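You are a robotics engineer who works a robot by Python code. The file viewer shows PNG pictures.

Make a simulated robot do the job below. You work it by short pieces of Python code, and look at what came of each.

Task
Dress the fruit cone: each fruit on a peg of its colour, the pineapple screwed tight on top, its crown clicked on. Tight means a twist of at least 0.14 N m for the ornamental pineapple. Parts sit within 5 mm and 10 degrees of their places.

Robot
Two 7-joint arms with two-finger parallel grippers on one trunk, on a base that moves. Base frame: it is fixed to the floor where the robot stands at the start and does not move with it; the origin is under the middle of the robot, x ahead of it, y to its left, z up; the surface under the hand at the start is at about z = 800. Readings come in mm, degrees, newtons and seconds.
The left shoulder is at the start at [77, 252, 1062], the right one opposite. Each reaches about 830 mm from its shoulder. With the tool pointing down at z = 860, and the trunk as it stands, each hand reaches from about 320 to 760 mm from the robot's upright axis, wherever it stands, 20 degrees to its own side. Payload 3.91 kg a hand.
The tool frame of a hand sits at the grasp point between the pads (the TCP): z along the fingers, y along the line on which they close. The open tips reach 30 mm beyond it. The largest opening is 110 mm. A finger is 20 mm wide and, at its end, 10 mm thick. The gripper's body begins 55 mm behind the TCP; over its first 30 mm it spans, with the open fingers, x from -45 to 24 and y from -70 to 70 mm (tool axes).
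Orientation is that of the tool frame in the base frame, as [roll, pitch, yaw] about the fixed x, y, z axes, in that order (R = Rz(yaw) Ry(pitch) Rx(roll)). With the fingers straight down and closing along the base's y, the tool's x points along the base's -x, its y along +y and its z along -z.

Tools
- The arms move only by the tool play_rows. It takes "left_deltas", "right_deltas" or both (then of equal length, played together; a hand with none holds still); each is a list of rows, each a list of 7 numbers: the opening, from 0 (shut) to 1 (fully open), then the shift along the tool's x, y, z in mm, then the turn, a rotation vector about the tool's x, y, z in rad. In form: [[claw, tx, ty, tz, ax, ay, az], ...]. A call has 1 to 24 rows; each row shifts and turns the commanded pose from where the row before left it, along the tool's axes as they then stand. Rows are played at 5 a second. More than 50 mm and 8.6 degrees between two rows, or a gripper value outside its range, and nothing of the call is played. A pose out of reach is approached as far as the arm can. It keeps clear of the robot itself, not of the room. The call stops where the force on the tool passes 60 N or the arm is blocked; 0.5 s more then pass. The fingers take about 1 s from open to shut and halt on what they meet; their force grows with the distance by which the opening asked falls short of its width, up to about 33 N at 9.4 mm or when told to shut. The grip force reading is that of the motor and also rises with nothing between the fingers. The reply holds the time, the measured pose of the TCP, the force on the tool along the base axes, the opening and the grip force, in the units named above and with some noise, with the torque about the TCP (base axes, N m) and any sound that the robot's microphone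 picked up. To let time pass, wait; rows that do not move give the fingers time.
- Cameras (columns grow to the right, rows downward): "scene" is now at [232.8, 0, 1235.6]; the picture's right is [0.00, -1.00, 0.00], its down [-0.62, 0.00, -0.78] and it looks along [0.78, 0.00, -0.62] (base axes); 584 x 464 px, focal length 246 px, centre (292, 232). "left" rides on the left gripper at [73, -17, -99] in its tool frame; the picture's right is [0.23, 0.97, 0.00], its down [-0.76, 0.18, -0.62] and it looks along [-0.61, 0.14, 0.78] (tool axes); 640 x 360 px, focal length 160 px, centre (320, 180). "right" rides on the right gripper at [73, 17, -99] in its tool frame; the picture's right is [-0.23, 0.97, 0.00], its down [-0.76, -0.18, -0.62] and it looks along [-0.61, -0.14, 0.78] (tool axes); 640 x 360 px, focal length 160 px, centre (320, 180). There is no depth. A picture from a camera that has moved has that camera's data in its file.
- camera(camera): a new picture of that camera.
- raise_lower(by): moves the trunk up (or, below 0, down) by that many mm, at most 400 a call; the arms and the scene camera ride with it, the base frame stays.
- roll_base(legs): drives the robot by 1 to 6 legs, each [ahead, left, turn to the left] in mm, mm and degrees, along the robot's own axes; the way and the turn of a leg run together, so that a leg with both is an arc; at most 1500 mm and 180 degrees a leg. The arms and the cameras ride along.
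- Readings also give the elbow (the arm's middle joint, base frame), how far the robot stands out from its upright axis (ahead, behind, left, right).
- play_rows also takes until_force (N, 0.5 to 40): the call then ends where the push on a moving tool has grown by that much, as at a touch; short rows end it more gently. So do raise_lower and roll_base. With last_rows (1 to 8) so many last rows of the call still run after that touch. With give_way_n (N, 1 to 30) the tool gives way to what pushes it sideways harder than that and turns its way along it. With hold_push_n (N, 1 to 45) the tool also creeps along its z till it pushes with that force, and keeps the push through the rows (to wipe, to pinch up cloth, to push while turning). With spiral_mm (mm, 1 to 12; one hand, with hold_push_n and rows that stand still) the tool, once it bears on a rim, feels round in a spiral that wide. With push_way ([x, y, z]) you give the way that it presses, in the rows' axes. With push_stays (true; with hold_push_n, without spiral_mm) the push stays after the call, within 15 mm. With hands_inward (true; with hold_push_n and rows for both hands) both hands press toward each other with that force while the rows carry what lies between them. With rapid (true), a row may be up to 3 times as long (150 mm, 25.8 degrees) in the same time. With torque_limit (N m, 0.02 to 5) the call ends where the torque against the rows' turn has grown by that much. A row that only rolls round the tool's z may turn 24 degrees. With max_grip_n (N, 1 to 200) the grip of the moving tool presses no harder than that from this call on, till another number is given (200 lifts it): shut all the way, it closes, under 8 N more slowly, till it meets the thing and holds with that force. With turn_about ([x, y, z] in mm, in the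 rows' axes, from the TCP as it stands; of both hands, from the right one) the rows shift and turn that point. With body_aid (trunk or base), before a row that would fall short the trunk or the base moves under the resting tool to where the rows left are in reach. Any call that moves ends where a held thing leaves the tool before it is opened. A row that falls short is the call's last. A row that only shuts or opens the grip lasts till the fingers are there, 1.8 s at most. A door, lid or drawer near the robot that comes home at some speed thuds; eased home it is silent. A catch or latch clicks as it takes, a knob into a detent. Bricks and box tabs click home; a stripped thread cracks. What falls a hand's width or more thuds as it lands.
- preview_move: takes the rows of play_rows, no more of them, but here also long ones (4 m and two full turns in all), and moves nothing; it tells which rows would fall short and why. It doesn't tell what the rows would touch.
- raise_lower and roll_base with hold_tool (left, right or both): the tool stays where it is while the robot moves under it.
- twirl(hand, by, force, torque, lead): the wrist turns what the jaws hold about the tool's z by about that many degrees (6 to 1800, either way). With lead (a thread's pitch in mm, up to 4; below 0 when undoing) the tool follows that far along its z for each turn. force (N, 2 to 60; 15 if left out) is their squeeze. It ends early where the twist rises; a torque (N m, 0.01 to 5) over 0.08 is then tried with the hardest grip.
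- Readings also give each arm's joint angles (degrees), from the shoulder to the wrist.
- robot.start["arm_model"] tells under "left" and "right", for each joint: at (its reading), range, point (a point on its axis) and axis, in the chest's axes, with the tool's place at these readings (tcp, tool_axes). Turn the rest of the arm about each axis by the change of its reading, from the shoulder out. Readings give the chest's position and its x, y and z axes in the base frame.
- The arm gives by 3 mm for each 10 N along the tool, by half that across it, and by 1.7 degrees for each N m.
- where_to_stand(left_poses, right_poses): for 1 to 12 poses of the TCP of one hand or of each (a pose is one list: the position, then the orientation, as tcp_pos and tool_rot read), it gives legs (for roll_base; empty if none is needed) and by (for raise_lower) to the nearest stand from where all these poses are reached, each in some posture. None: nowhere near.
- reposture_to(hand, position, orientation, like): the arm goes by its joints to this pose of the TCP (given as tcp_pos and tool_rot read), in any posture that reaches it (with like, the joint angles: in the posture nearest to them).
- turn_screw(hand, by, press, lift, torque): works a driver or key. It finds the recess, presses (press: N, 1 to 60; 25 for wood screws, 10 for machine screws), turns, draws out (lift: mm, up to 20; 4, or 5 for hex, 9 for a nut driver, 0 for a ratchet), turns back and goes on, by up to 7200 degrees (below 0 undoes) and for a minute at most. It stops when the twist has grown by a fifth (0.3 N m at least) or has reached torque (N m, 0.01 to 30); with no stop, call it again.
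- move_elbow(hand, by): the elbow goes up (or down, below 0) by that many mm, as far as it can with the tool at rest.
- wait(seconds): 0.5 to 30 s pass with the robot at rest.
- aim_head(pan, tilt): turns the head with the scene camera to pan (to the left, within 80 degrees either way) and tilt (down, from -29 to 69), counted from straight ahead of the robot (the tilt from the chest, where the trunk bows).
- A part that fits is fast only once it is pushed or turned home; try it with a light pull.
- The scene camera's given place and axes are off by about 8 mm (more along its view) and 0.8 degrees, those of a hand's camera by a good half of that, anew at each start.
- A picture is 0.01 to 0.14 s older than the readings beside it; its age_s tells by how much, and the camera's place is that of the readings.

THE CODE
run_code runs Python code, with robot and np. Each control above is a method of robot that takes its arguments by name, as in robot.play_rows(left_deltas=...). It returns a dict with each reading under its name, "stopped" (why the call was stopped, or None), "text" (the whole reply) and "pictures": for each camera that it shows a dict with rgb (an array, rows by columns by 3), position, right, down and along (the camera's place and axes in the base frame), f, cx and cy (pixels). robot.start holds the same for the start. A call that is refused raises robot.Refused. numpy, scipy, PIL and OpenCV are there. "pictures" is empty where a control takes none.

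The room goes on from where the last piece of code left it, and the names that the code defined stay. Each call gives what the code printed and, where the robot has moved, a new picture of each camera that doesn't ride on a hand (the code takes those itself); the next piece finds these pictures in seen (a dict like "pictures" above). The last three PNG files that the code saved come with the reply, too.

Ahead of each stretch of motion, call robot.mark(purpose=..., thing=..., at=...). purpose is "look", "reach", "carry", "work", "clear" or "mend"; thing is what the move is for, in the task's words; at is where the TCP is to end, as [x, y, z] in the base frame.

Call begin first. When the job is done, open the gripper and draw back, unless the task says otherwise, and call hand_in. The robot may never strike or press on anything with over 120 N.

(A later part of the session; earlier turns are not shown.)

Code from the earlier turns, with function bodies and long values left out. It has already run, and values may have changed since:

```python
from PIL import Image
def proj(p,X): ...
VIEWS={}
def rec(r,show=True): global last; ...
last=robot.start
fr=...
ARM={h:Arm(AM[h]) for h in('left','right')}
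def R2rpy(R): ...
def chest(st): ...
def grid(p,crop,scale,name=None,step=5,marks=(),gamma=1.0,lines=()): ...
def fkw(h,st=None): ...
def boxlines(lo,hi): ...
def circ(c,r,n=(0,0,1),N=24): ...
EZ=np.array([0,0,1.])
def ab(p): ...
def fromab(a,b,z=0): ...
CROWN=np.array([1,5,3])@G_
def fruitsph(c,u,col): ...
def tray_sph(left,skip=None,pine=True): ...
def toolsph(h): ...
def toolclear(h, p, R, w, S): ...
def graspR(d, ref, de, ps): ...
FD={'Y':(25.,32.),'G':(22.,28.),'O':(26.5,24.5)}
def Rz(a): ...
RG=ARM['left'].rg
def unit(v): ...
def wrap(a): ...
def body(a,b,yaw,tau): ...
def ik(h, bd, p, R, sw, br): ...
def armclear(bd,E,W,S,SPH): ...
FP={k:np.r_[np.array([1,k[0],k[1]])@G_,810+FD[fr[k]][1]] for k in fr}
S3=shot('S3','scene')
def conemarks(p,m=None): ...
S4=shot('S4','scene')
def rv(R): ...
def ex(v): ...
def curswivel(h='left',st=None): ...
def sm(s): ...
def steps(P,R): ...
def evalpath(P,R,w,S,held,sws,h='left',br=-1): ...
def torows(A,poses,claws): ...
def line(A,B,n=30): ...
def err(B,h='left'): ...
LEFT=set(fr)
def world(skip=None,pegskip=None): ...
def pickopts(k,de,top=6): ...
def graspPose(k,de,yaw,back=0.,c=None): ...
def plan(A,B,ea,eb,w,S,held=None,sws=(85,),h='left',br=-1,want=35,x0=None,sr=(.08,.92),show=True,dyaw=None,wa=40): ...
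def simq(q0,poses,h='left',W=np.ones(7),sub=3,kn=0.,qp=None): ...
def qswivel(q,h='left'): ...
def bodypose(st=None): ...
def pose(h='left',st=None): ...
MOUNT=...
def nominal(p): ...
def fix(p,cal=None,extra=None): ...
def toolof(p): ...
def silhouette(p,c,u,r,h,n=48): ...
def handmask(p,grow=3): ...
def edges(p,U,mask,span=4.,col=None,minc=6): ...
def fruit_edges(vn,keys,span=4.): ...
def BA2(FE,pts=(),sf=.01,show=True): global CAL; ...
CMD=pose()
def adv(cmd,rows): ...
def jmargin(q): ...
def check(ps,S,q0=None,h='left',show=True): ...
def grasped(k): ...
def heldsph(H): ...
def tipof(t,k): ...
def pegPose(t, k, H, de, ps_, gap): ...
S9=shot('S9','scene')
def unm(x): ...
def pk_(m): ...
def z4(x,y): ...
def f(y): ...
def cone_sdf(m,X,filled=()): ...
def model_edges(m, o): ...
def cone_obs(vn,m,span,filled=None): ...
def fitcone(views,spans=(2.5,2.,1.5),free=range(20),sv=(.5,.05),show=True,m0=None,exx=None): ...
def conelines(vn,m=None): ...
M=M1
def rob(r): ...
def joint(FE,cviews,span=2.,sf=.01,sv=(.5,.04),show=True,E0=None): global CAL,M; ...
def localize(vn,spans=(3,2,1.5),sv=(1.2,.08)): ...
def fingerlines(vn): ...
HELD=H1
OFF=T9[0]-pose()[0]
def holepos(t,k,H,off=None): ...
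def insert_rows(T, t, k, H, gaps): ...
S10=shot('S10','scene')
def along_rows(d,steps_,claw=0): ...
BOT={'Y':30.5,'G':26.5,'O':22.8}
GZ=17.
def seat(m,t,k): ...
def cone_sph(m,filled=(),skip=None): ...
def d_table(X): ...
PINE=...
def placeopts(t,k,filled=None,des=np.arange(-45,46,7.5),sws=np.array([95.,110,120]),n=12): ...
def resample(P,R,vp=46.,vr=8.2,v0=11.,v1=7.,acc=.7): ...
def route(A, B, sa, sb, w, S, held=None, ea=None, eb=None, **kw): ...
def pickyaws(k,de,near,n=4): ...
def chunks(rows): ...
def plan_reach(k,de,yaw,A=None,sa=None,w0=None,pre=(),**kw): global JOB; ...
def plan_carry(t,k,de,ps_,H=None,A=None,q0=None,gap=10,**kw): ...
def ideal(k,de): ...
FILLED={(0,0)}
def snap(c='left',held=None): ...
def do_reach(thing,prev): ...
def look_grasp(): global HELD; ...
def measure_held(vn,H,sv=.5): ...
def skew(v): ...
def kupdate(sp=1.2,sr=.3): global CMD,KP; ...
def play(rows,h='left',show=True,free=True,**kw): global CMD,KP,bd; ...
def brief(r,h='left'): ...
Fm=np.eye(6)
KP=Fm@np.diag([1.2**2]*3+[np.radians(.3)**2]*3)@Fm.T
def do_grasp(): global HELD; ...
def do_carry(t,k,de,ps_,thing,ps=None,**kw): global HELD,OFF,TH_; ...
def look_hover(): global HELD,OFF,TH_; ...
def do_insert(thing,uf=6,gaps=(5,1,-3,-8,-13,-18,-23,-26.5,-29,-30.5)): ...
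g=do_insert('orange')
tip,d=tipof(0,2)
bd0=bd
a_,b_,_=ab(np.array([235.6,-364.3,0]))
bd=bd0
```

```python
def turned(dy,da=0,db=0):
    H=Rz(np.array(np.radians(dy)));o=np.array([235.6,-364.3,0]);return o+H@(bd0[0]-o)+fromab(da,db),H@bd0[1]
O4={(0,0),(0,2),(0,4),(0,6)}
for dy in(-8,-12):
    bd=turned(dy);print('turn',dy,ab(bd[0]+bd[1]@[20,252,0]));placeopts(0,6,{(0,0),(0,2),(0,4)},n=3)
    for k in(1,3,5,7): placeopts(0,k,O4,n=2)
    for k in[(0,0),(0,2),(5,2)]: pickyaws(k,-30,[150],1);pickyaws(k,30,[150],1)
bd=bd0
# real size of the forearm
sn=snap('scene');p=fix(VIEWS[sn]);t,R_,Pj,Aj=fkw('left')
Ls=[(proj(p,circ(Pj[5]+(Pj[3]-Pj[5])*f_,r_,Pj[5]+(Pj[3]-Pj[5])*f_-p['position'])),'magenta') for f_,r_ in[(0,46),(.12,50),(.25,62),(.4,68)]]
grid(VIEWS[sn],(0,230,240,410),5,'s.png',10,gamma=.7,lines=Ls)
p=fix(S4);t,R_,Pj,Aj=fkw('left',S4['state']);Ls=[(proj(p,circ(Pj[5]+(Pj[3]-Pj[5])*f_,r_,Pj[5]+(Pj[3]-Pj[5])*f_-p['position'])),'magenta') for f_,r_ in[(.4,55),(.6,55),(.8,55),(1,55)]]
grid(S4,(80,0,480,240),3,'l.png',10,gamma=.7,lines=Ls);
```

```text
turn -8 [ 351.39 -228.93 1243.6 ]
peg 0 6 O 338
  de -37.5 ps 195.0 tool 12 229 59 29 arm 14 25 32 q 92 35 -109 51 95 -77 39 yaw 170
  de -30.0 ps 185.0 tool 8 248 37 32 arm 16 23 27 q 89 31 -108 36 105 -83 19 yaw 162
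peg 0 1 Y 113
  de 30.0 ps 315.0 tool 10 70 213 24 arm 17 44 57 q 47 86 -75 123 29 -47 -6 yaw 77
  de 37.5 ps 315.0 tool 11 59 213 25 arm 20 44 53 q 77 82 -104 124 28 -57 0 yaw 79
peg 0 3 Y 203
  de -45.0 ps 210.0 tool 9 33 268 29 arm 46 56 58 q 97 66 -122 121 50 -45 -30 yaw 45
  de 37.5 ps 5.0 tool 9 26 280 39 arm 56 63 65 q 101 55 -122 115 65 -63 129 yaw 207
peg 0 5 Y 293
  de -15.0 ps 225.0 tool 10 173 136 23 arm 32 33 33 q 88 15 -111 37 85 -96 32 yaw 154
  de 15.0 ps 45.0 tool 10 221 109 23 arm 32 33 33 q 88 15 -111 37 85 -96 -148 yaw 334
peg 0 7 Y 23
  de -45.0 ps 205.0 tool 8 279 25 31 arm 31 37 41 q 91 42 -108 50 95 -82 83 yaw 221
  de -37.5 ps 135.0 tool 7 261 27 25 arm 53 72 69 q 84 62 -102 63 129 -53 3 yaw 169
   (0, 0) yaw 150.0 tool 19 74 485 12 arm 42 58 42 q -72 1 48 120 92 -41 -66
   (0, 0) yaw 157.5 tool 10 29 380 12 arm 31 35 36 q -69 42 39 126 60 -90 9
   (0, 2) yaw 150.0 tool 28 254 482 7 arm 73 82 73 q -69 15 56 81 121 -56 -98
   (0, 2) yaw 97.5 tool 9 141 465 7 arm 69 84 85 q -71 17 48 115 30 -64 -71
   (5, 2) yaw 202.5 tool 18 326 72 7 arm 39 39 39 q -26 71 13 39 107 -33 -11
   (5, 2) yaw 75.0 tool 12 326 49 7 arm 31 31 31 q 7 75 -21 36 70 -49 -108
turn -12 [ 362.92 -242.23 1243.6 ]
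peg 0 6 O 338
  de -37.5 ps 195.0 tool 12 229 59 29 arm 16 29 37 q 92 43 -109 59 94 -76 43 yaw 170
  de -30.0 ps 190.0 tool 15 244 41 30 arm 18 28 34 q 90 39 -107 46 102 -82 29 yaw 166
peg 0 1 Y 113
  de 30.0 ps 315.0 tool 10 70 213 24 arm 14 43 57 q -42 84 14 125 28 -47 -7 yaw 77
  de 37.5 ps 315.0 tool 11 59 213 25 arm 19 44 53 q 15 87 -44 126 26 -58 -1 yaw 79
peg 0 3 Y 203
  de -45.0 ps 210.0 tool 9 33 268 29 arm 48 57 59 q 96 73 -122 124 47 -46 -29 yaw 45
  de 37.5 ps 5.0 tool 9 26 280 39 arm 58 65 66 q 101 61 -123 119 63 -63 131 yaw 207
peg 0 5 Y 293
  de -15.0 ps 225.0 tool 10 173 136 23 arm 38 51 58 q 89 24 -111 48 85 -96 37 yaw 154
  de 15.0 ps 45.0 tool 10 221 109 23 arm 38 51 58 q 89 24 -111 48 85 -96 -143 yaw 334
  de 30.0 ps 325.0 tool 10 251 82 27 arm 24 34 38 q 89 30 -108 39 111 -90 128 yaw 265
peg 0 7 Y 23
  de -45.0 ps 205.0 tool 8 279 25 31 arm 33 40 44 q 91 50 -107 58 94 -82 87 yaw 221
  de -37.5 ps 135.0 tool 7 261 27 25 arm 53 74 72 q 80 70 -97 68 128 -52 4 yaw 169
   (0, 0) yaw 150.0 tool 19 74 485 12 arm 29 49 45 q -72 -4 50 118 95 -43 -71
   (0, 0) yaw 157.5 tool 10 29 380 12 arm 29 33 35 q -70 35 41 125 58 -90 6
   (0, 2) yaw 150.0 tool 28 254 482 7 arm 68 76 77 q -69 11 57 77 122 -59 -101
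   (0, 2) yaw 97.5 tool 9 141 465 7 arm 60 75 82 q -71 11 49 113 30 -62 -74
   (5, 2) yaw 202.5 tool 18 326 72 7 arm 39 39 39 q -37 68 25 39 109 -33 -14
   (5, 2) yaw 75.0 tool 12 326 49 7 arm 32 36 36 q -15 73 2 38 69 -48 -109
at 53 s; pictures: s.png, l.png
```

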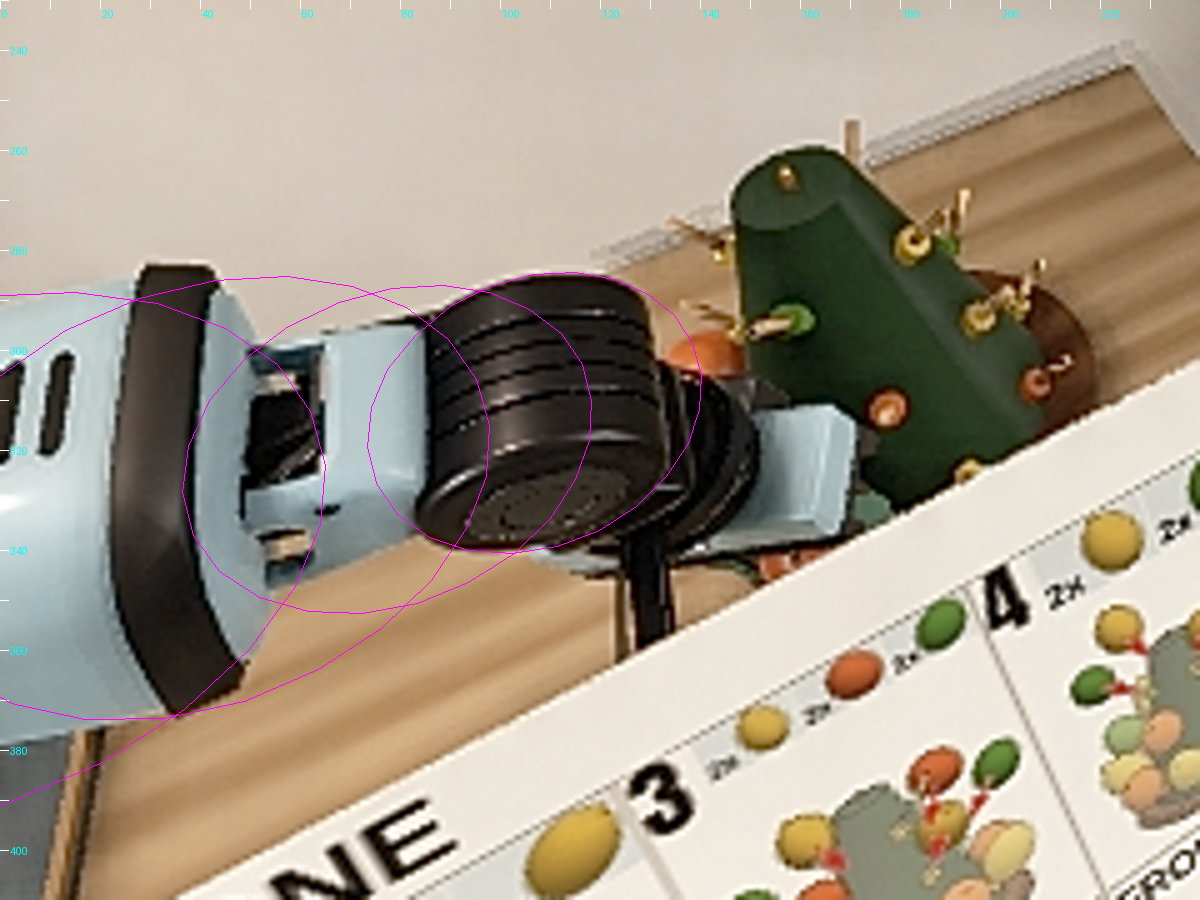

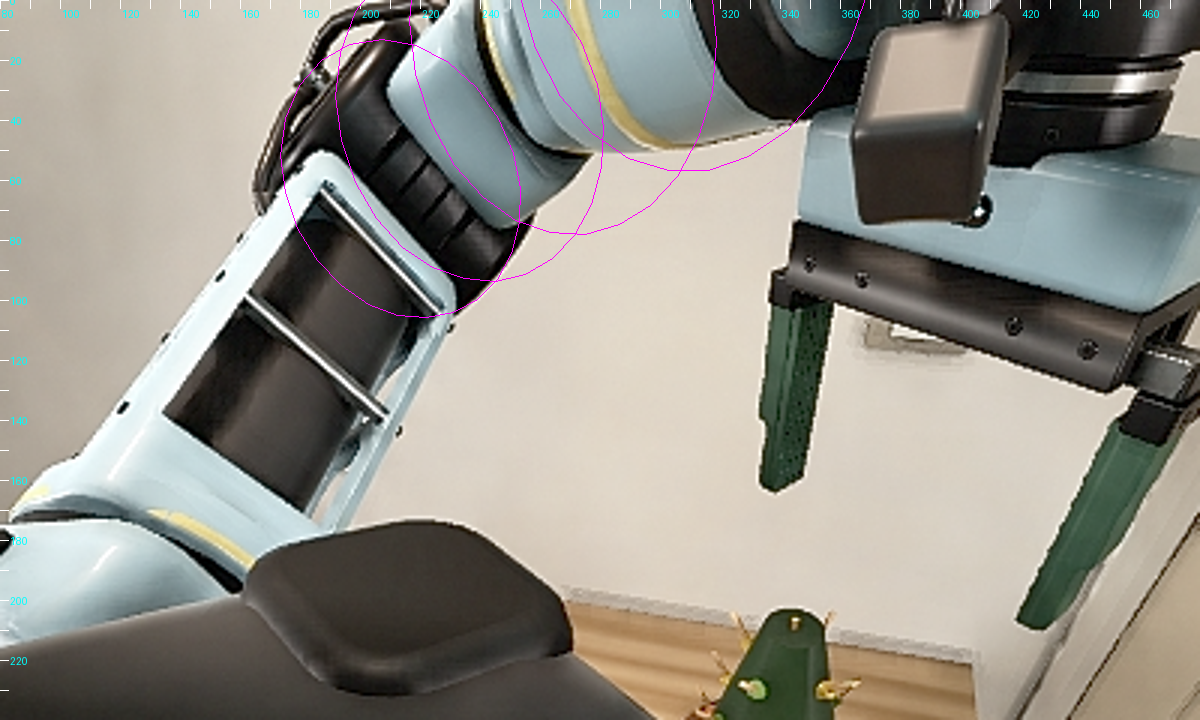

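```python
tip,d=tipof(0,2);pre=along_rows(d,[-2.5,-2.]);A=adv(CMD,pre)
pickyaws((5,0),-22.5,[165],3)
plan_reach((5,0),-22.5,150,A=A,pre=pre,sa=unit(d-A[1][:,2])*38,sws=(98,115))
ps=plan_carry(0,4,-22.5,190,ideal((5,0),-22.5),JOB['G'],JOB['Q'][-1],sb=tipof(0,4)[1]*8)
```

```text
(5, 0) yaw 165.0 tool 15 278 62 5 arm 72 59 49 q 28 79 -45 59 105 -39 -23
   (5, 0) yaw 157.5 tool 18 287 56 5 arm 69 63 53 q 32 78 -48 56 111 -42 -36
   (5, 0) yaw 172.5 tool 14 269 68 5 arm 73 57 45 q 26 79 -43 62 98 -38 -9
len 453 turn 15 cost 463 | tool 13 21 25 34 45 66 81 82 78 75 57 48 40 27 23 | arm 42 44 47 50 52 59 69 80 93 106 119 118 114 107 97 | self 119 reach 59 jm 16 q6 50 ztop 934
 leave 3 3 3 6 11 14 16 17 18 20 rows 14
 sim arm 40 50 66 99 134 125 98 end 93 self 122 jm [ 87  53  43  16  25  50 102] err 0.0 sw 97 104 110 118 128 q 72 79 -104 52 138 -39 -56
  every row is in reach
len 742 turn 83 cost 870 | tool 25 37 50 92 136 106 70 36 36 41 36 39 36 28 13 | arm 93 106 123 136 129 134 143 143 143 139 130 105 80 63 58 | self 56 reach 50 jm 21 q6 48 ztop 1062
 sim arm 99 125 136 120 114 105 103 98 70 54 end 55 self 64 jm [ 69  45  43  21  29  14 118] err 0.0 sw 120 104 95 89 89 93 95 q 89 23 -101 81 68 -92 -16
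  rows 20 seated arm 51 q 87 26 -103 81 66 -88 -17
at 53 s; pictures: scene
```

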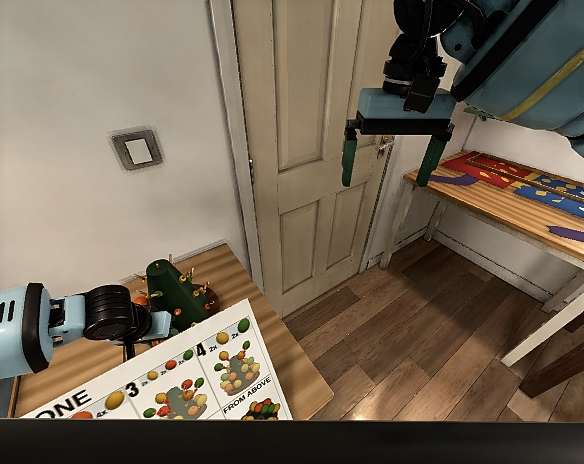

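```python
if do_reach('orange','orange') and abs(HELD['c'][1])<4 and do_grasp(): do_carry(0,4,-22.5,190,'orange')
```

```text
t 53.9 p [ 729.8 -246.1  874.6] e -0.3 1.3 2.4 | -0.11 -0.07 0.05 F [-2.8, 0.0, 3.5] open 50.2 sw 98 q 78 65 -97 117 54 -60 69 |  
t 58.7 p [872.  150.2 845. ] e 0.8 -0.3 -0.9 | -0.31 -0.11 -0.13 F [-1.2, 0.2, -0.2] open 69.3 sw 128 q 73 79 -104 52 139 -39 -57 |  
 foreseen [-0.1  -0.25 16.84]
 held 69 med 0.14 c [-0.43 -1.04 16.98] moved [-0.34 -0.79  0.13] mark off [0.1 0.1] tilt [-0.2  0.2]
t 59.8 p [870.4 150.2 844.5] e -0.7 0.7 -0.9 | -0.23 -0.02 -0.18 F [-1.1, -0.5, 0.9] open 50.0 sw 128 q 73 79 -104 52 139 -39 -57 |  
 foreseen [-1.85 -0.25 17.16]
 held 48 med 0.09 c [-1.43  0.26 17.59] moved [ 0.42 -0.14  0.44] mark off [0.2 0.1] tilt [-0.2  0.3]
len 741 turn 83 cost 870 | tool 25 38 51 93 138 108 72 36 36 41 35 39 36 29 13 | arm 93 106 123 137 130 135 143 143 142 138 129 105 81 65 60 | self 56 reach 51 jm 21 q6 48 ztop 1062
 sim arm 99 125 136 120 115 105 103 97 72 56 end 56 self 65 jm [ 68  45  42  21  29  14 118] err 0.0 sw 120 104 95 89 89 93 95 q 90 24 -101 82 68 -92 -16
  rows 20 seated arm 52 q 88 26 -103 81 66 -88 -17
t 64.3 p [ 772.2 -399.5  901.3] e -1.2 1.4 0.6 | -0.21 -0.29 0.17 F [0.5, -0.3, -0.3] open 50.0 sw 94 q 89 24 -100 82 67 -92 -16 |  
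 held 47 med 0.23 c [-1.8   0.2  17.36] moved [-0.38 -0.06 -0.24] mark off [-0.7 -1.4] tilt [ 2.7 -1.7] (used)
 localize L28 173 med 0.26 shift [ 0.31  0.95  0.02 -0.03 -0.    0.01]
 gap 9.7 side [-0.5  0.6  0.4] angle 3.4
at 64 s; pictures: scene, l.png, r.png
```

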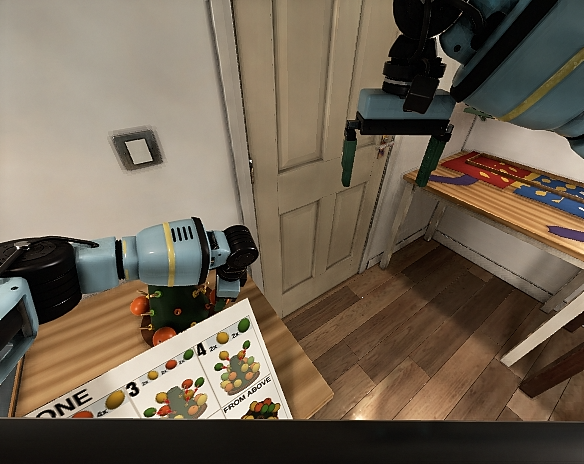

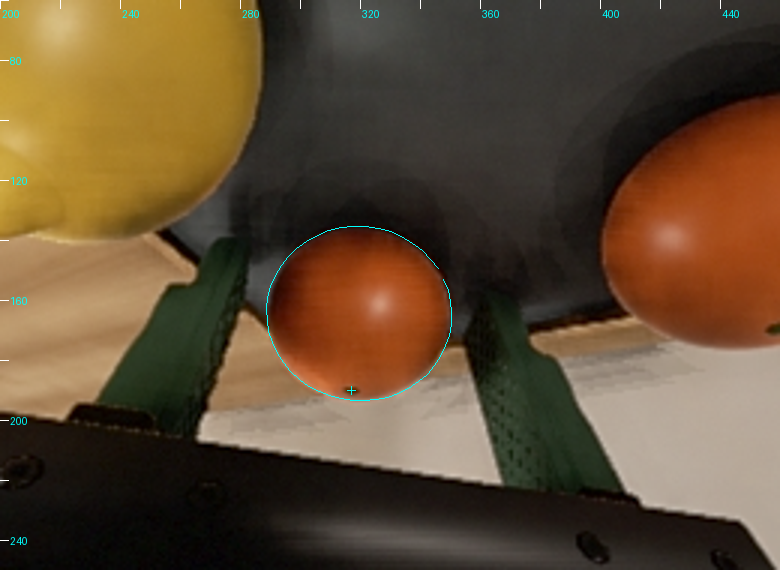

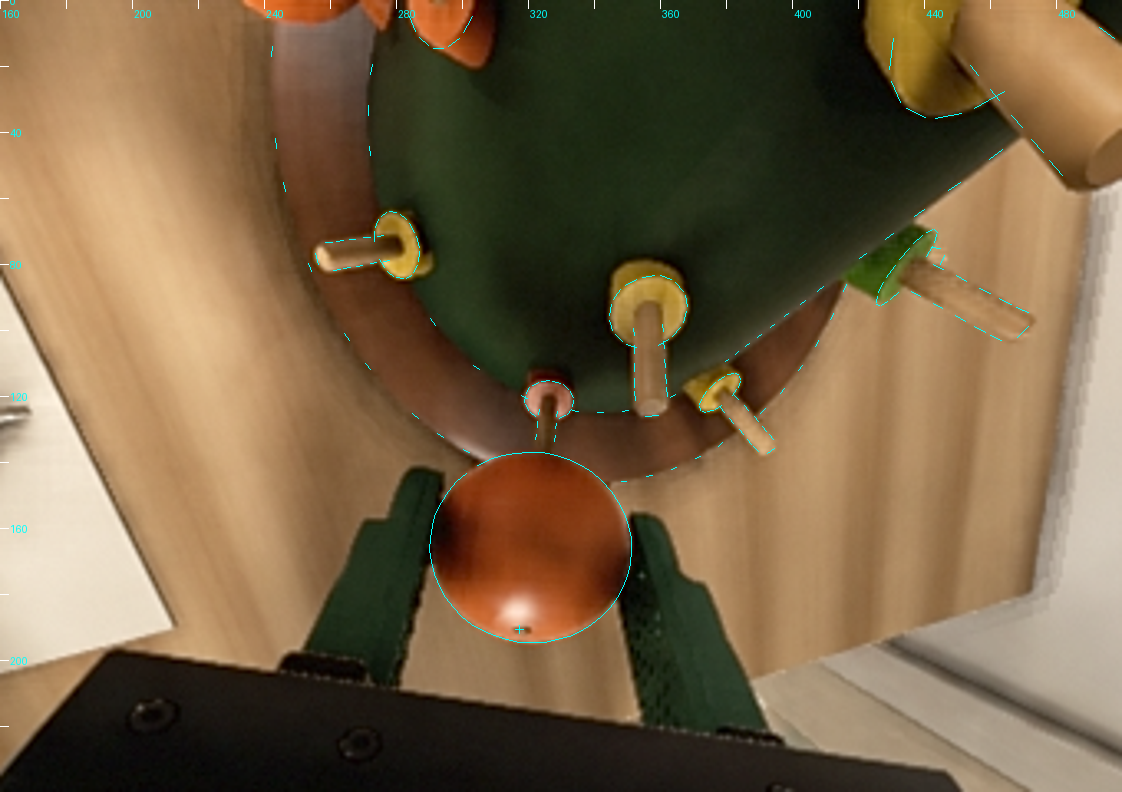

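```python
def camlines(vn,h='left'):
    p=fix(VIEWS[vn]);t,R=pose(h,VIEWS[vn]['state']);m,Rm=MOUNT[h];L=[]
    for s in toolsph(h)[:2]: c=t+R@s[:3];L.append((proj(p,circ(c,s[3],c-p['position'])),'magenta'))
    L+=[(proj(p,(l@Rm.T+m)@R.T+t),'lime') for l in boxlines((-12,-12,-24),(12,12,0))]
    L+=[(proj(p,l@R.T+t),'yellow') for l in boxlines((-45,-55,-105),(24,55,-55))]
    return L
a=grid(S4,(330,0,510,150),4,None,10,gamma=.6,lines=camlines('S4'));b=grid(S10,(70,240,160,330),6.66,None,10,gamma=.6,lines=camlines('S10'))
c=grid(S3,(0,60,200,210),3.6,None,10,gamma=.6,lines=camlines('S3'));e=grid(S9,(40,230,130,310),6.66,None,10,gamma=.6,lines=camlines('S9'))
im=Image.new('RGB',(1320,1140));im.paste(a,(0,0));im.paste(b,(720,0));im.paste(c,(0,600));im.paste(e,(720,600));im.save('l.png')
p=VIEWS[JOB['gview']];t,R_=toolof(p);HELD['u']=R_.T@EZ;print(HELD)
tip,d=tipof(0,4);m,Rm=MOUNT['left']
for s in(0,12,24,37):
    pp=TH_[0]-d*s;print(s,toolclear('left',pp[None],TH_[1][None],52,cone_sph(M,FILLED,(0,4))),'top peg tip in camera axes',Rm.T@(TH_[1].T@(tipof(2,2)[0]-pp)-m))
grid(VIEWS[JOB['hview']],(300,170,340,200),20,'r.png',5);
```

```text
{'col': 'O', 'c': array([-1.8 ,  0.2 , 17.36]), 'u': array([-0.39, -0.  , -0.92]), 'k': (5, 0)}
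0 [[ 36.7   76.05 253.18  57.64]] top peg tip in camera axes [ 39.97 -31.88  35.63]
12 [[ 32.41  78.05 248.7   49.15]] top peg tip in camera axes [ 38.88 -21.45  29.79]
24 [[ 22.28  81.15 244.23  40.67]] top peg tip in camera axes [ 37.8  -11.02  23.96]
37 [[ 11.37  85.64 239.38  31.47]] top peg tip in camera axes [36.63  0.28 17.64]
at 64 s; pictures: l.png, r.png
```

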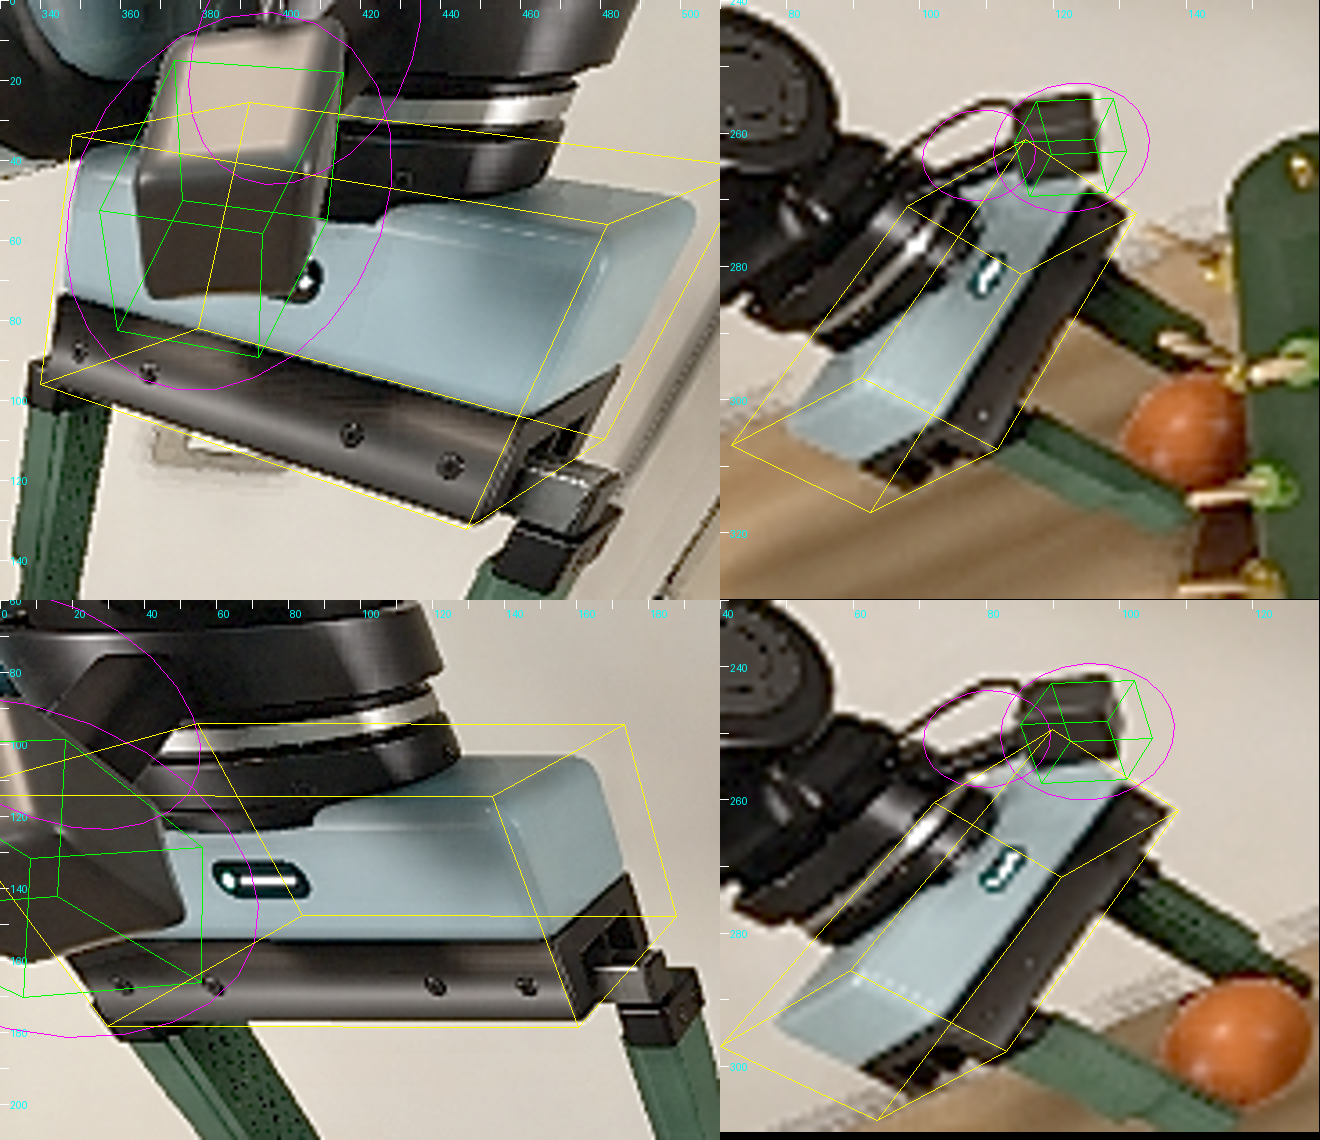

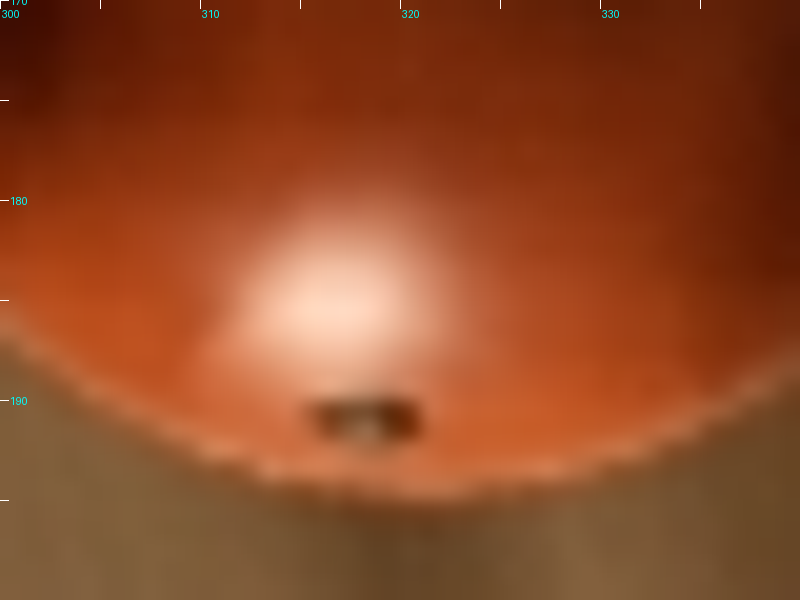

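```python
_mh=measure_held
def measure_held(vn,H,sv=.5):
    return dict(_mh(vn,H,sv),u=H['u'])
g=do_insert('orange')
if g<-25:
    FILLED.add((0,4));tip,d=tipof(0,4)
    plan_reach((3,2),-37.5,157.5,sa=unit(d-CMD[1][:,2])*38,sws=(92,115))
    pickyaws((3,2),-37.5,[160],4);pickyaws((3,2),-30,[160],4)
```

```text
t 65.8 p [ 777.4 -394.8  892.1] e 0.0 0.0 0.0 | -0.06 -0.17 0.38 F [-1.6, 1.3, 0.8] open 50.0 sw 94 q 88 24 -100 81 66 -91 -16 | stopped in row 5 (left hand): the force on the tool changed by as much as w 
 hole at -1.4 [ 1.2 -0.8 -0.3] push 0.1
at 66 s; pictures: scene
```

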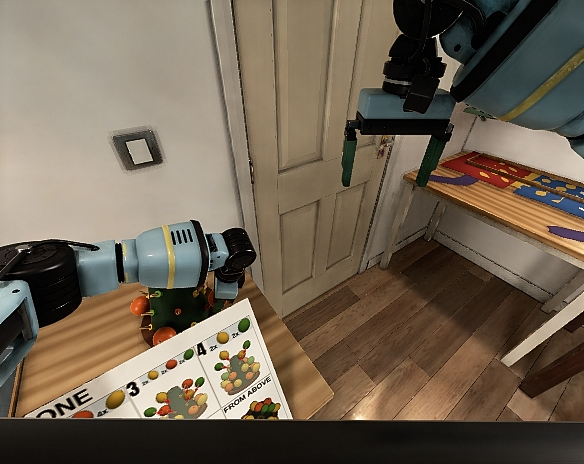

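```python
look_hover();print(last['left_wrist_torque'],last['left_contact_force'],TH_[0]-CMD[0])
```

```text
held 48 med 0.2 c [-1.79  0.28 17.35] moved [ 0.02  0.08 -0.  ] mark off [-1.1 -1.5] tilt [ 2.7 -2.6] (used)
 localize L29 162 med 0.25 shift [-0.31  1.49 -0.19 -0.02  0.01 -0.  ]
 gap -1.9 side [ 0.5 -0.6 -0.3] angle 0.1
[0.1, 0.07, 0.01] [-1.6, 1.3, 0.8] [-0.38  1.53 -0.26]
at 66 s; pictures: r.png
```

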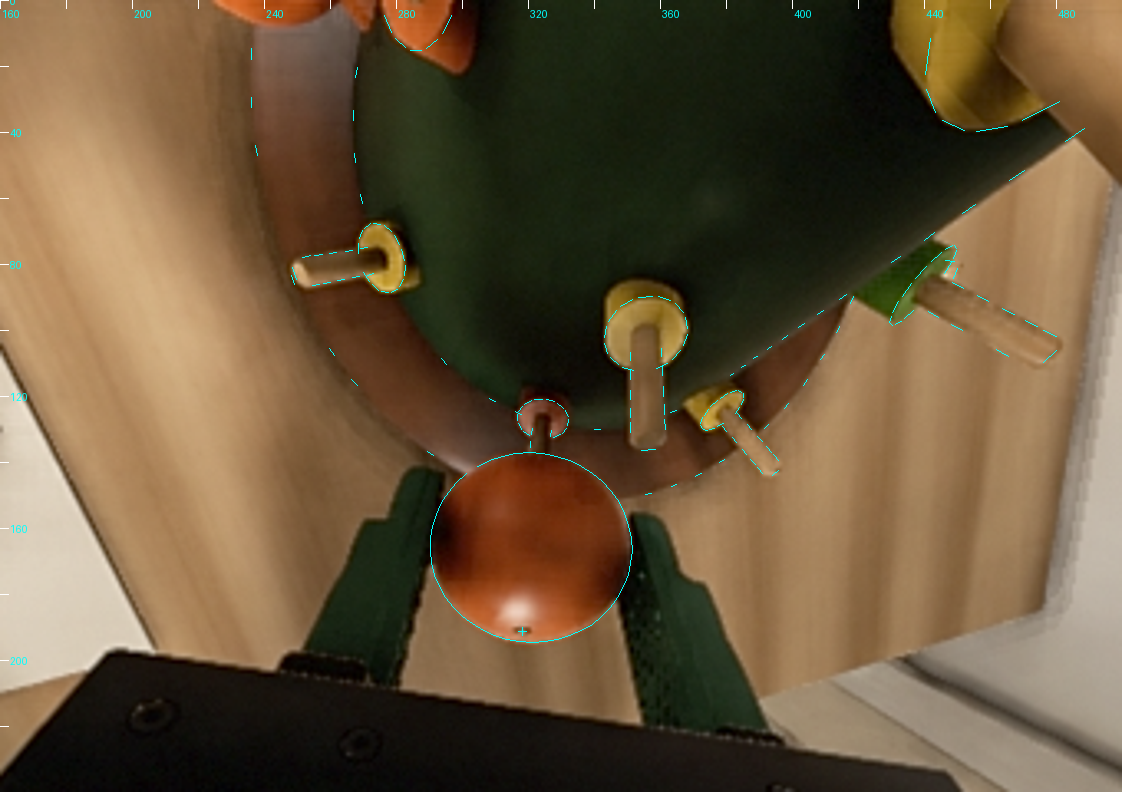

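```python
def do_insert(thing,uf=9,gaps=(5,1,-2,-5,-9,-14,-19,-23,-26.5,-29,-31,-32.5),extra=np.zeros(3)):
    t,k=JOB['peg'];tip,d=tipof(t,k);T=(TH_[0]-extra,TH_[1]);rows=insert_rows(T,t,k,HELD,gaps)
    robot.mark(purpose='work',thing=thing,at=pegPose(t,k,HELD,0,0,-27)[0].round().tolist() if False else (tip+d*(BOT[HELD['col']]-27)-TH_[1]@HELD['c']).round().tolist())
    r=play(rows,until_force=uf);g,s=holepos(t,k,HELD);print(' hole at',g,s,'push',(np.array(r['left_contact_force'])@d).round(1));return g
g=do_insert('orange',gaps=(-1,-3,-6,-10,-14,-19,-23,-26.5,-29,-31,-32.5),extra=np.array([-.4,.3,.2]))
if g<-25:
    FILLED.add((0,4));tip,d=tipof(0,4)
    pickyaws((3,2),-37.5,[160],3);pickyaws((3,2),-30,[160],3)
```

```text
t 68.8 p [ 782.7 -376.8  874.8] e 0.0 0.0 0.0 | -0.32 -0.28 0.07 F [-0.4, -1.3, -0.2] open 50.0 sw 95 q 86 26 -101 81 64 -89 -17 | stopped in row 11 (left hand): the force on the tool changed by as much as  
 hole at -27.4 [-0.6  0.5  0.2] push 0.8
   (3, 2) yaw 157.5 tool 22 318 228 5 arm 79 67 16 q -52 59 38 59 139 -45 -85
   (3, 2) yaw 165.0 tool 19 311 232 5 arm 70 56 20 q -55 57 40 65 135 -37 -75
   (3, 2) yaw 150.0 tool 25 325 225 5 arm 81 69 15 q -48 61 34 52 141 -52 -93
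   (3, 2) yaw 157.5 tool 23 315 229 5 arm 82 68 53 q -54 61 40 61 127 -45 -73
   (3, 2) yaw 165.0 tool 21 310 233 5 arm 75 59 50 q -57 59 42 66 123 -40 -62
   (3, 2) yaw 150.0 tool 26 320 225 5 arm 89 76 47 q -51 62 37 56 130 -51 -83
at 69 s; pictures: scene
```

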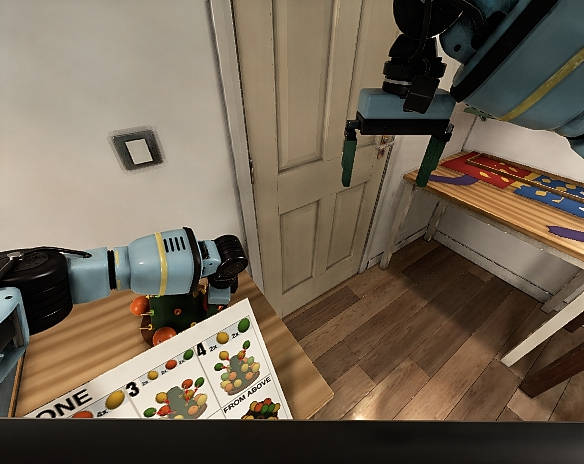

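```python
def ik2(h,bd_,p,R,sw,br):
    q,E,W,S,cs=ik(h,bd_,p,R,sw,br);q2=q.copy();q2[...,0]=(q[...,0]+180+96)%360-96;q2[...,1]=180-q[...,1];q2[...,2]=wrap(q[...,2]+180)
    hi=np.abs(q2[...,2]+110)<np.abs(q[...,2]+110);return np.where(hi[...,None],q2,q),E,W,S,cs
def hi_score(k,de,bd_,left):
    Y=np.arange(60,300,15.);R=graspR(EZ,np.array([1.,0,0]),np.full(len(Y),float(de)),Y);S=tray_sph(left,k);w=2*FD[fr[k]][0];c=FP[k];p=c-R[:,:,2]*GZ
    cl=np.min([toolclear('left',p-R[:,:,2]*s,R,w+16,S) for s in(0,25)],0);sw=np.arange(80,171,10.)
    q,E,W,Sh,cs=ik2('left',bd_,np.repeat(p[:,None],len(sw),1),np.repeat(R[:,None],len(sw),1),np.tile(sw,(len(Y),1)),-1);da,ds=armclear(bd_,E,W,Sh,np.zeros((0,4)))
    jm=np.minimum(q-RG[:,0],RG[:,1]-q).min(-1);sc=np.min([da,ds+15,jm*3,(642.8-np.linalg.norm(W-Sh,axis=-1))*2,np.abs(q[...,5])*1.5],0).max(1)
    return np.minimum(sc,np.min([cl[:,0]*3.5,cl[:,1],cl[:,2]],0)).max()
bd0=bd;ks=sorted(LEFT);print(*[f'{k[0]}{k[1]}{fr[k]}' for k in ks])
for dy in(0,-6,-11):
    for de in(-37.5,-15,0,15,37.5): print(dy,de,*['%3d'%hi_score(k,de,turned(dy),LEFT) for k in ks])
```

```text
00Y 01Y 02G 10Y 11Y 12Y 20Y 21G 30G 31Y 32O 40Y 42O 51O 52G
0 -37.5  34  35  39  41  41  52  58  48  55  71  48  71  49  52  57
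0 -15  55  53  44  69  67  61  73  74  75  77  56  88  67  49 -193
0 0  35  39  40  64  64  60  71  65  68  70  65  98 -187 -230 -216
0 15  61  63  55  74  73  73  86  82  88  89  80  88  67  41 -201
0 37.5  13  34  39  35  40  75  52  37  55  64  22  71  47  52  24
-6 -37.5  29  29  30  38  40  45  56  48  50  65  48  71  49  50  46
-6 -15  42  36  30  58  59  50  73  67  75  70  58  89  49  58 -142
-6 0  38  27  26  53  50  47  64  64  65  70  57  72   3 -202 -176
-6 15  55  49  36  72  67  59  86  76  88  82  73  88  49  49 -174
-6 37.5  13  29  30  35  40  59  58  47  55  65  22  71  47  52  24
-11 -37.5  20  17  18  36  34  30  41  40  48  66  48  71  49  53  40
-11 -15  27  21  11  50  47  35  63  56  72  68  57  76  57  55 -87
-11 0  21  15   7  42  39  30  64  53  65  62  55  71   4 -167 -126
-11 15  44  35  22  63  57  42  75  69  83  80  59  85  51  49 -128
-11 37.5  13  17  24  35  40  48  59  40  55  65  22  71  47  50  24
at 69 s; pictures: none, as the robot has not moved
```

```python
bd=turned(-10);placeopts(0,6,des=np.array([-37.5,-34,-32]),n=3);bd=bd0
tip,d=tipof(0,4)
plan_reach((3,2),-34,157.5,sa=unit(d-CMD[1][:,2])*38,sws=(92,110))
```

```text
peg 0 6 O 338
  de -37.5 ps 195.0 tool 12 229 59 29 arm 15 27 34 q 92 39 -109 55 95 -76 41 yaw 170
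  de -34.0 ps 195.0 tool 15 235 52 28 arm 15 26 32 q 91 37 -109 49 98 -80 37 yaw 170
  de -32.0 ps 190.0 tool 11 241 45 30 arm 17 26 32 q 90 36 -108 46 101 -80 29 yaw 166
len 841 turn 95 cost 982 | tool 16 30 29 35 34 36 39 47 47 64 72 45 34 43 38 | arm 53 62 72 86 96 101 105 92 80 87 130 181 180 174 167 | self 64 reach 71 jm 8 q6 54 ztop 1027
 leave 3 3 4 8 13 16 20 23 27 30 rows 23
 sim arm 52 69 85 92 95 89 99 135 184 185 168 155 end 155 self 68 jm [40 20  8  7 37 18 95] err 0.0 sw 93 87 89 98 109 113 106 104 q 130 123 -139 60 127 -47 -77
  every row is in reach
at 69 s; pictures: scene
```

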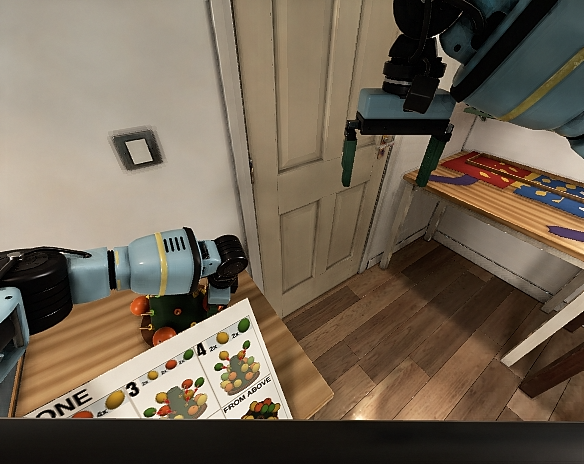

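```python
def jmargin(q):
    m=np.minimum(q-RG[:,0],RG[:,1]-q);m[...,[0,2]]=99;m[...,3]-=8
    return m
plan_reach((3,2),-34,157.5,sa=unit(d-CMD[1][:,2])*38,sws=(92,110),want=42,x0=np.array([40,0,200,40,0,130,0,0,0.]),ea=np.array([0,0,50.]))
print(np.array([p for p,_ in JOB['ps']])[::2].round())
```

```text
len 897 turn 94 cost 1065 | tool 16 33 45 41 47 42 46 70 122 107 120 76 48 43 38 | arm 53 70 85 96 106 113 117 121 125 114 130 174 182 175 167 | self 64 reach 71 jm 8 q6 53 ztop 1080
 leave 3 3 4 8 14 18 23 28 29 30 rows 24
 sim arm 52 80 99 105 109 124 119 131 165 189 177 158 end 153 self 68 jm [37 17 10 15 43 16 97] err 0.0 sw 92 88 87 93 101 105 100 99 q 133 125 -137 60 121 -49 -75
  every row is in reach
[[ 779. -385.  888.]
 [ 778. -396.  960.]
 [ 787. -369. 1045.]
 [ 784. -288. 1080.]
 [ 771. -199. 1077.]
 [ 755. -111. 1061.]
 [ 736.  -25. 1038.]
 [ 714.   58. 1011.]
 [ 691.  140.  980.]
 [ 667.  220.  944.]
 [ 648.  296.  899.]
 [ 667.  303.  852.]]
at 69 s; pictures: scene
```

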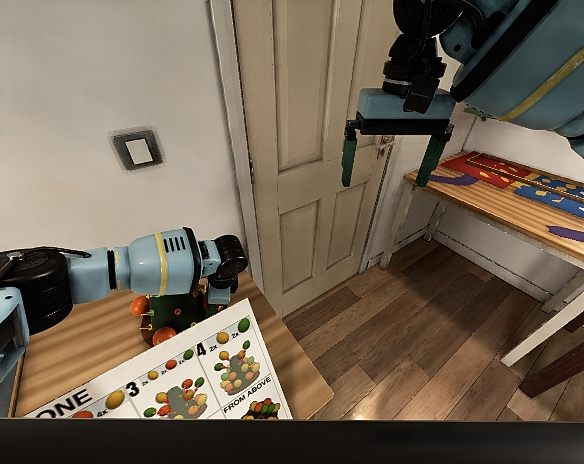

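```python
def resample(P,R,vp=47.,vr=8.2,v0=12.,v1=7.,acc=.7,dec=.6):
    dp,dr=steps(P,R);m=np.maximum(dp/vp,dr/vr)*vp+1e-9;L=np.r_[0,np.cumsum(m)];mid=(L[1:]+L[:-1])/2
    v=np.minimum(vp,np.minimum(v0+acc*mid,v1+dec*(L[-1]-mid)));T=np.r_[0,np.cumsum(m/v)];N=int(np.ceil(T[-1]))
    if N>24:   # two calls, each eased
        j=int(np.searchsorted(T,T[-1]/2));return resample(P[:j+1],R[:j+1],vp,vr,v0,25,acc,dec)+[None]+resample(P[j:],R[j:],vp,vr,25,v1,acc,dec)
    u=np.interp(np.arange(1,N+1)*T[-1]/N,T,np.arange(len(P)));i=np.minimum(u.astype(int),len(P)-2);f=u-i
    return [(P[a]+(P[a+1]-P[a])*b,R[a]@ex(rv(R[a].T@R[a+1])*b)) for a,b in zip(i,f)]
def parts(ps):
    out=[[]]
    for x in ps:
        if x is None: out.append([])
        else: out[-1].append(x)
    return out
def flat(ps): return [x for x in ps if x is not None]
def fly(ps,clawf,**kw):
    for part in parts(ps):
        A=CMD;p0=part[0][0]
        rows=torows(A,part,[clawf(p) for p,_ in part])
        assert max(np.linalg.norm(w[1:4]) for w in rows)<50 and max(np.linalg.norm(w[4:]) for w in rows)<.15
        r=play(rows,**kw)
        if r['stopped'] or any('short' in k for k in r): return False
    return True
def plan_reach(k,de,yaw,A=None,sa=None,w0=None,q0=None,**kw):
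    global JOB
    A=A or CMD;G=graspPose(k,de,yaw);w1=2*FD[fr[k]][0]+17;w0=w0 or 2*FD[HELD['col']][0]+7
    if sa is None: sa=unit(tipof(*JOB['peg'])[1]-A[1][:,2])*38
    P,R=route(A,G,sa,-G[1][:,2]*38,w1,world(),sws=kw.pop('sws',(curswivel(),110)),eb=unit(-G[1][:,2]+EZ*.3)*50,want=kw.pop('want',40),**kw);ps=resample(P,R)
    clawf=lambda p:(w0+(w1-w0)*np.clip((np.linalg.norm(p-A[0])-70)/80,0,1))/110
    tc=toolclear('left',P[:30:3],R[:30:3],w0,world(k)).min(1);print(' leave',*tc.round().astype(int),'rows',len(ps))
    Q,_=check(flat(ps),world(),q0);JOB=dict(k=k,de=de,yaw=yaw,G=G,Q=Q,ps=ps,clawf=clawf,w0=w0,peg=JOB.get('peg'))
    f_=flat(ps);f_=f_[1::2]+f_[-1:] if len(f_)>24 else f_;print(' ',robot.preview_move(left_deltas=torows(CMD,f_,.6))['text'])
def do_reach(thing,prev):
    robot.mark(purpose='clear',thing=prev,at=CMD[0].round().tolist());play([[JOB['w0']/110,0,0,0,0,0,0]],show=False)
    robot.mark(purpose='reach',thing=thing,at=JOB['G'][0].round().tolist())
    if not fly(JOB['ps'],JOB['clawf']): return False
    look_grasp();return np.abs(HELD['c']-[0,0,GZ]).max()<6
def plan_carry(t,k,de,ps_,H=None,A=None,q0=None,gap=9,sa=EZ*28,**kw):
    A=A or CMD;H=H or HELD;B=pegPose(t,k,H,de,ps_,gap);tip,d=tipof(t,k);S=np.r_[tray_sph(LEFT,H['k']),cone_sph(M,FILLED)]
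    P,R=route(A,B,sa,kw.pop('sb',d*8),2*FD[H['col']][0],S,heldsph(H),sws=kw.pop('sws',(100,115)),want=kw.pop('want',38),**kw);ps=resample(P,R)
    Q,da=check(flat(ps),S,q0);E=pegPose(t,k,H,de,ps_,-27);Q2=simq(Q[-1],resample(*line(B,E)));c,C=bd;_,_,Pj,_=ARM['left'].fk(Q2[-1]);Pj=Pj@C.T+c
    sa_=armclear(bd,Pj[3],Pj[5],Pj[1],S[S[:,2]>940])[0];JOB['amin']=min(da.min(),sa_)
    print('  rows',len(ps),'seated arm',int(sa_),'tool',toolclear('left',E[0][None],E[1][None],2*FD[H['col']][0]+7,cone_sph(M,FILLED,(t,k))).round()[0],'q',*Q2[-1].round().astype(int));return ps
def do_carry(t,k,de,ps_,thing,ps=None,amin=25,**kw):
    ps=ps or plan_carry(t,k,de,ps_,**kw)
    if JOB['amin']<amin: print('arm too close; not moved');return False
    robot.mark(purpose='carry',thing=thing,at=pegPose(t,k,HELD,de,ps_,-27)[0].round().tolist())
    if not fly(ps,lambda p:0): return False
    JOB['peg']=(t,k);look_hover();return True
plan_reach((3,2),-34,157.5,x0=np.array([40,0,200,40,0,130,0,0,0.]),ea=np.array([0,0,50.]))
if do_reach('orange','orange'): print(do_grasp())
```

```text
Traceback (most recent call last):
  File "code60", line 49, in <module>
    plan_reach((3,2),-34,157.5,x0=np.array([40,0,200,40,0,130,0,0,0.]),ea=np.array([0,0,50.]))
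    ~~~~~~~~~~^^^^^^^^^^^^^^^^^^^^^^^^^^^^^^^^^^^^^^^^^^^^^^^^^^^^^^^^^^^^^^^^^^^^^^^^^^^^^^^^
  File "code60", line 26, in plan_reach
    if sa is None: sa=unit(tipof(*JOB['peg'])[1]-A[1][:,2])*38
                                  ~~~^^^^^^^
KeyError: 'peg'
at 69 s; pictures: none, as the robot has not moved
```

```python
JOB['peg']=(0,4)
plan_reach((3,2),-34,157.5,x0=np.array([40,0,200,40,0,130,0,0,0.]),ea=np.array([0,0,50.]))
if do_reach('orange','orange'): print(do_grasp())
```

```text
len 894 turn 93 cost 1051 | tool 16 33 42 39 45 38 50 80 103 95 85 60 45 27 16 | arm 59 77 92 105 115 122 123 129 109 103 137 186 183 176 168 | self 64 reach 71 jm 7 q6 50 ztop 1076
 leave 3 3 4 8 14 18 23 28 29 30 rows 24
 sim arm 53 80 100 104 109 112 106 124 167 189 175 158 end 154 self 69 jm [38 18  9 15 40 16 96] err 0.0 sw 92 88 88 95 105 108 102 101 q 132 124 -138 60 123 -48 -75
  every row is in reach
t 74.8 p [672.1 301.9 843.9] e 0.1 0.9 0.5 | -0.01 0.0 -0.25 F [-0.1, 0.5, -0.2] open 69.0 sw 101 q 132 123 -138 60 124 -48 -76 |  
 foreseen [-0.07 -0.73 17.58]
 held 72 med 0.22 c [-0.22 -1.24 17.56] moved [-0.15 -0.51 -0.03] mark off [ 0.1 -1.5] tilt [ 3.  -0.5] (used)
t 76.0 p [671.3 299.5 843.8] e -0.4 -0.7 0.1 | 0.04 0.08 0.24 F [-0.8, 0.3, 0.4] open 49.9 sw 101 q 131 124 -138 61 123 -47 -75 |  
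 foreseen [-0.12  1.32 17.49]
 held 40 med 0.09 c [-0.4   0.36 17.27] moved [-0.28 -0.04 -0.22] mark off [ 0.4 -0.6] tilt [1.3 0.4]
True
at 76 s; pictures: scene, l.png
```

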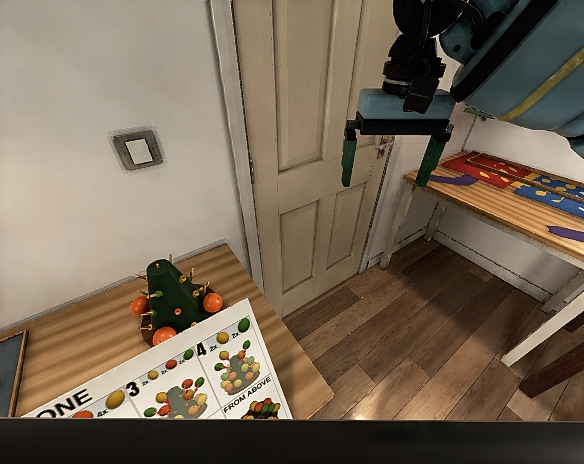

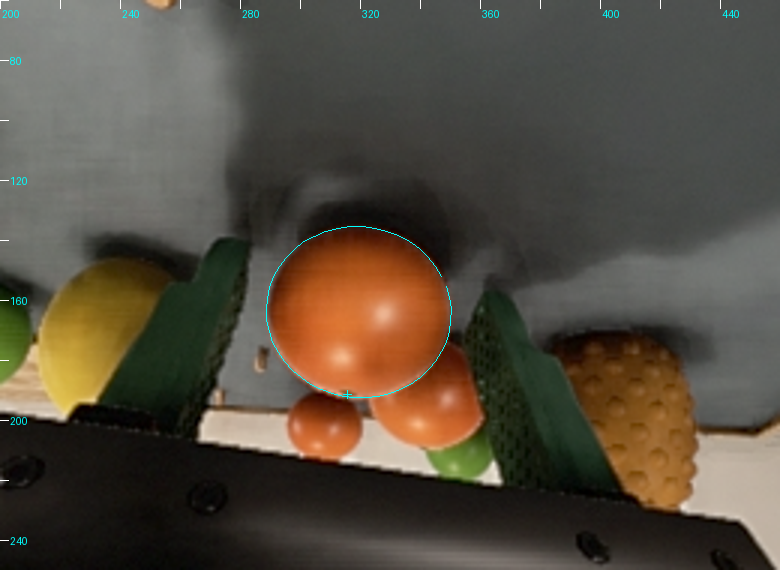

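```python
def tray_sph(left,skip=None,pine=True):
    S=[]
    for k in fr:
        if k==skip: continue
        if k in left: S+=fruitsph(FP[k],EZ,fr[k])
        else: S.append(np.r_[FP[k][:2],813,5])
    if pine: S+=[np.r_[PINE+[0,0,-8],36],np.r_[PINE+[0,0,16],36],np.r_[CROWN,838,30]]
    return np.array(S).reshape(-1,4)
CROWN=np.array([1,5,3])@np.linalg.lstsq(np.array([[1,*k] for k in fr]),np.array([FP[k][:2] for k in fr]),rcond=None)[0]
B=(np.array([705,225,955.]),CMD[1]);S=np.r_[tray_sph(LEFT,HELD['k']),cone_sph(M,FILLED)]
P,R=route(CMD,B,EZ*28,np.array([-2,5,-3.]),52,S,heldsph(HELD),ea=EZ*30,eb=np.array([-8,20,-10.]),sws=(101,),x0=np.zeros(9));ps=resample(P,R,v1=20);check(ps,S)
robot.mark(purpose='carry',thing='orange',at=pegPose(0,6,HELD,-34,195,-27)[0].round().tolist())
def base(legs,**kw):
    global CMD,KP,bd
    r=rec(robot.roll_base(legs=legs,**kw),False);bd=bodypose();CMD=pose();KP=np.diag([1.]*3+[np.radians(.2)**2]*3);brief(r);print(r['robot x, y, heading'],r['chest position'],R2rpy(bd[1]));return r
if fly(ps,lambda p:0):
    e0=err(CMD);r=base([[0,0,-10]])
    vn=snap('left',HELD);sn=snap('scene');p=fix(VIEWS[vn])
    grid(VIEWS[vn],(0,0,640,260),2.2,'l.png',20,marks=[proj(p,FP[k]) for k in LEFT]+conemarks(p))
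    grid(VIEWS[sn],(0,230,220,410),5,'s.png',10,marks=conemarks(fix(VIEWS[sn])),gamma=.75)
```

```text
len 117 turn 0 cost 117 | tool 25 32 34 35 35 34 35 36 38 39 41 42 43 45 49 | arm 165 170 172 174 175 176 177 177 178 178 178 179 179 180 181 | self 119 reach 70 jm 42 q6 44 ztop 952
 sim arm 161 177 183 end 183 self 120 jm [42 22 12 54 40 66 98] err 0.0 sw 102 105 q 104 124 -113 89 115 -42 -47
t 77.5 p [706.2 222.8 953.7] e 1.2 -2.2 -1.3 | 0.05 0.04 0.32 F [-0.2, 0.4, -1.4] open 49.9 sw 105 q 104 124 -114 90 114 -41 -46 |  
t 78.7 p [799.6 132.9 953.7] e 0.0 0.0 0.0 | 0.0 0.0 0.0 F [-0.3, 0.7, 0.0] open 49.9 sw 105 q 104 124 -114 90 114 -41 -47 |  
[237.3, -367.1, -34.7] [233.2, -363.6, 1248.8] [ -0.01  11.39 -34.68]
at 79 s; pictures: scene, l.png, s.png
```

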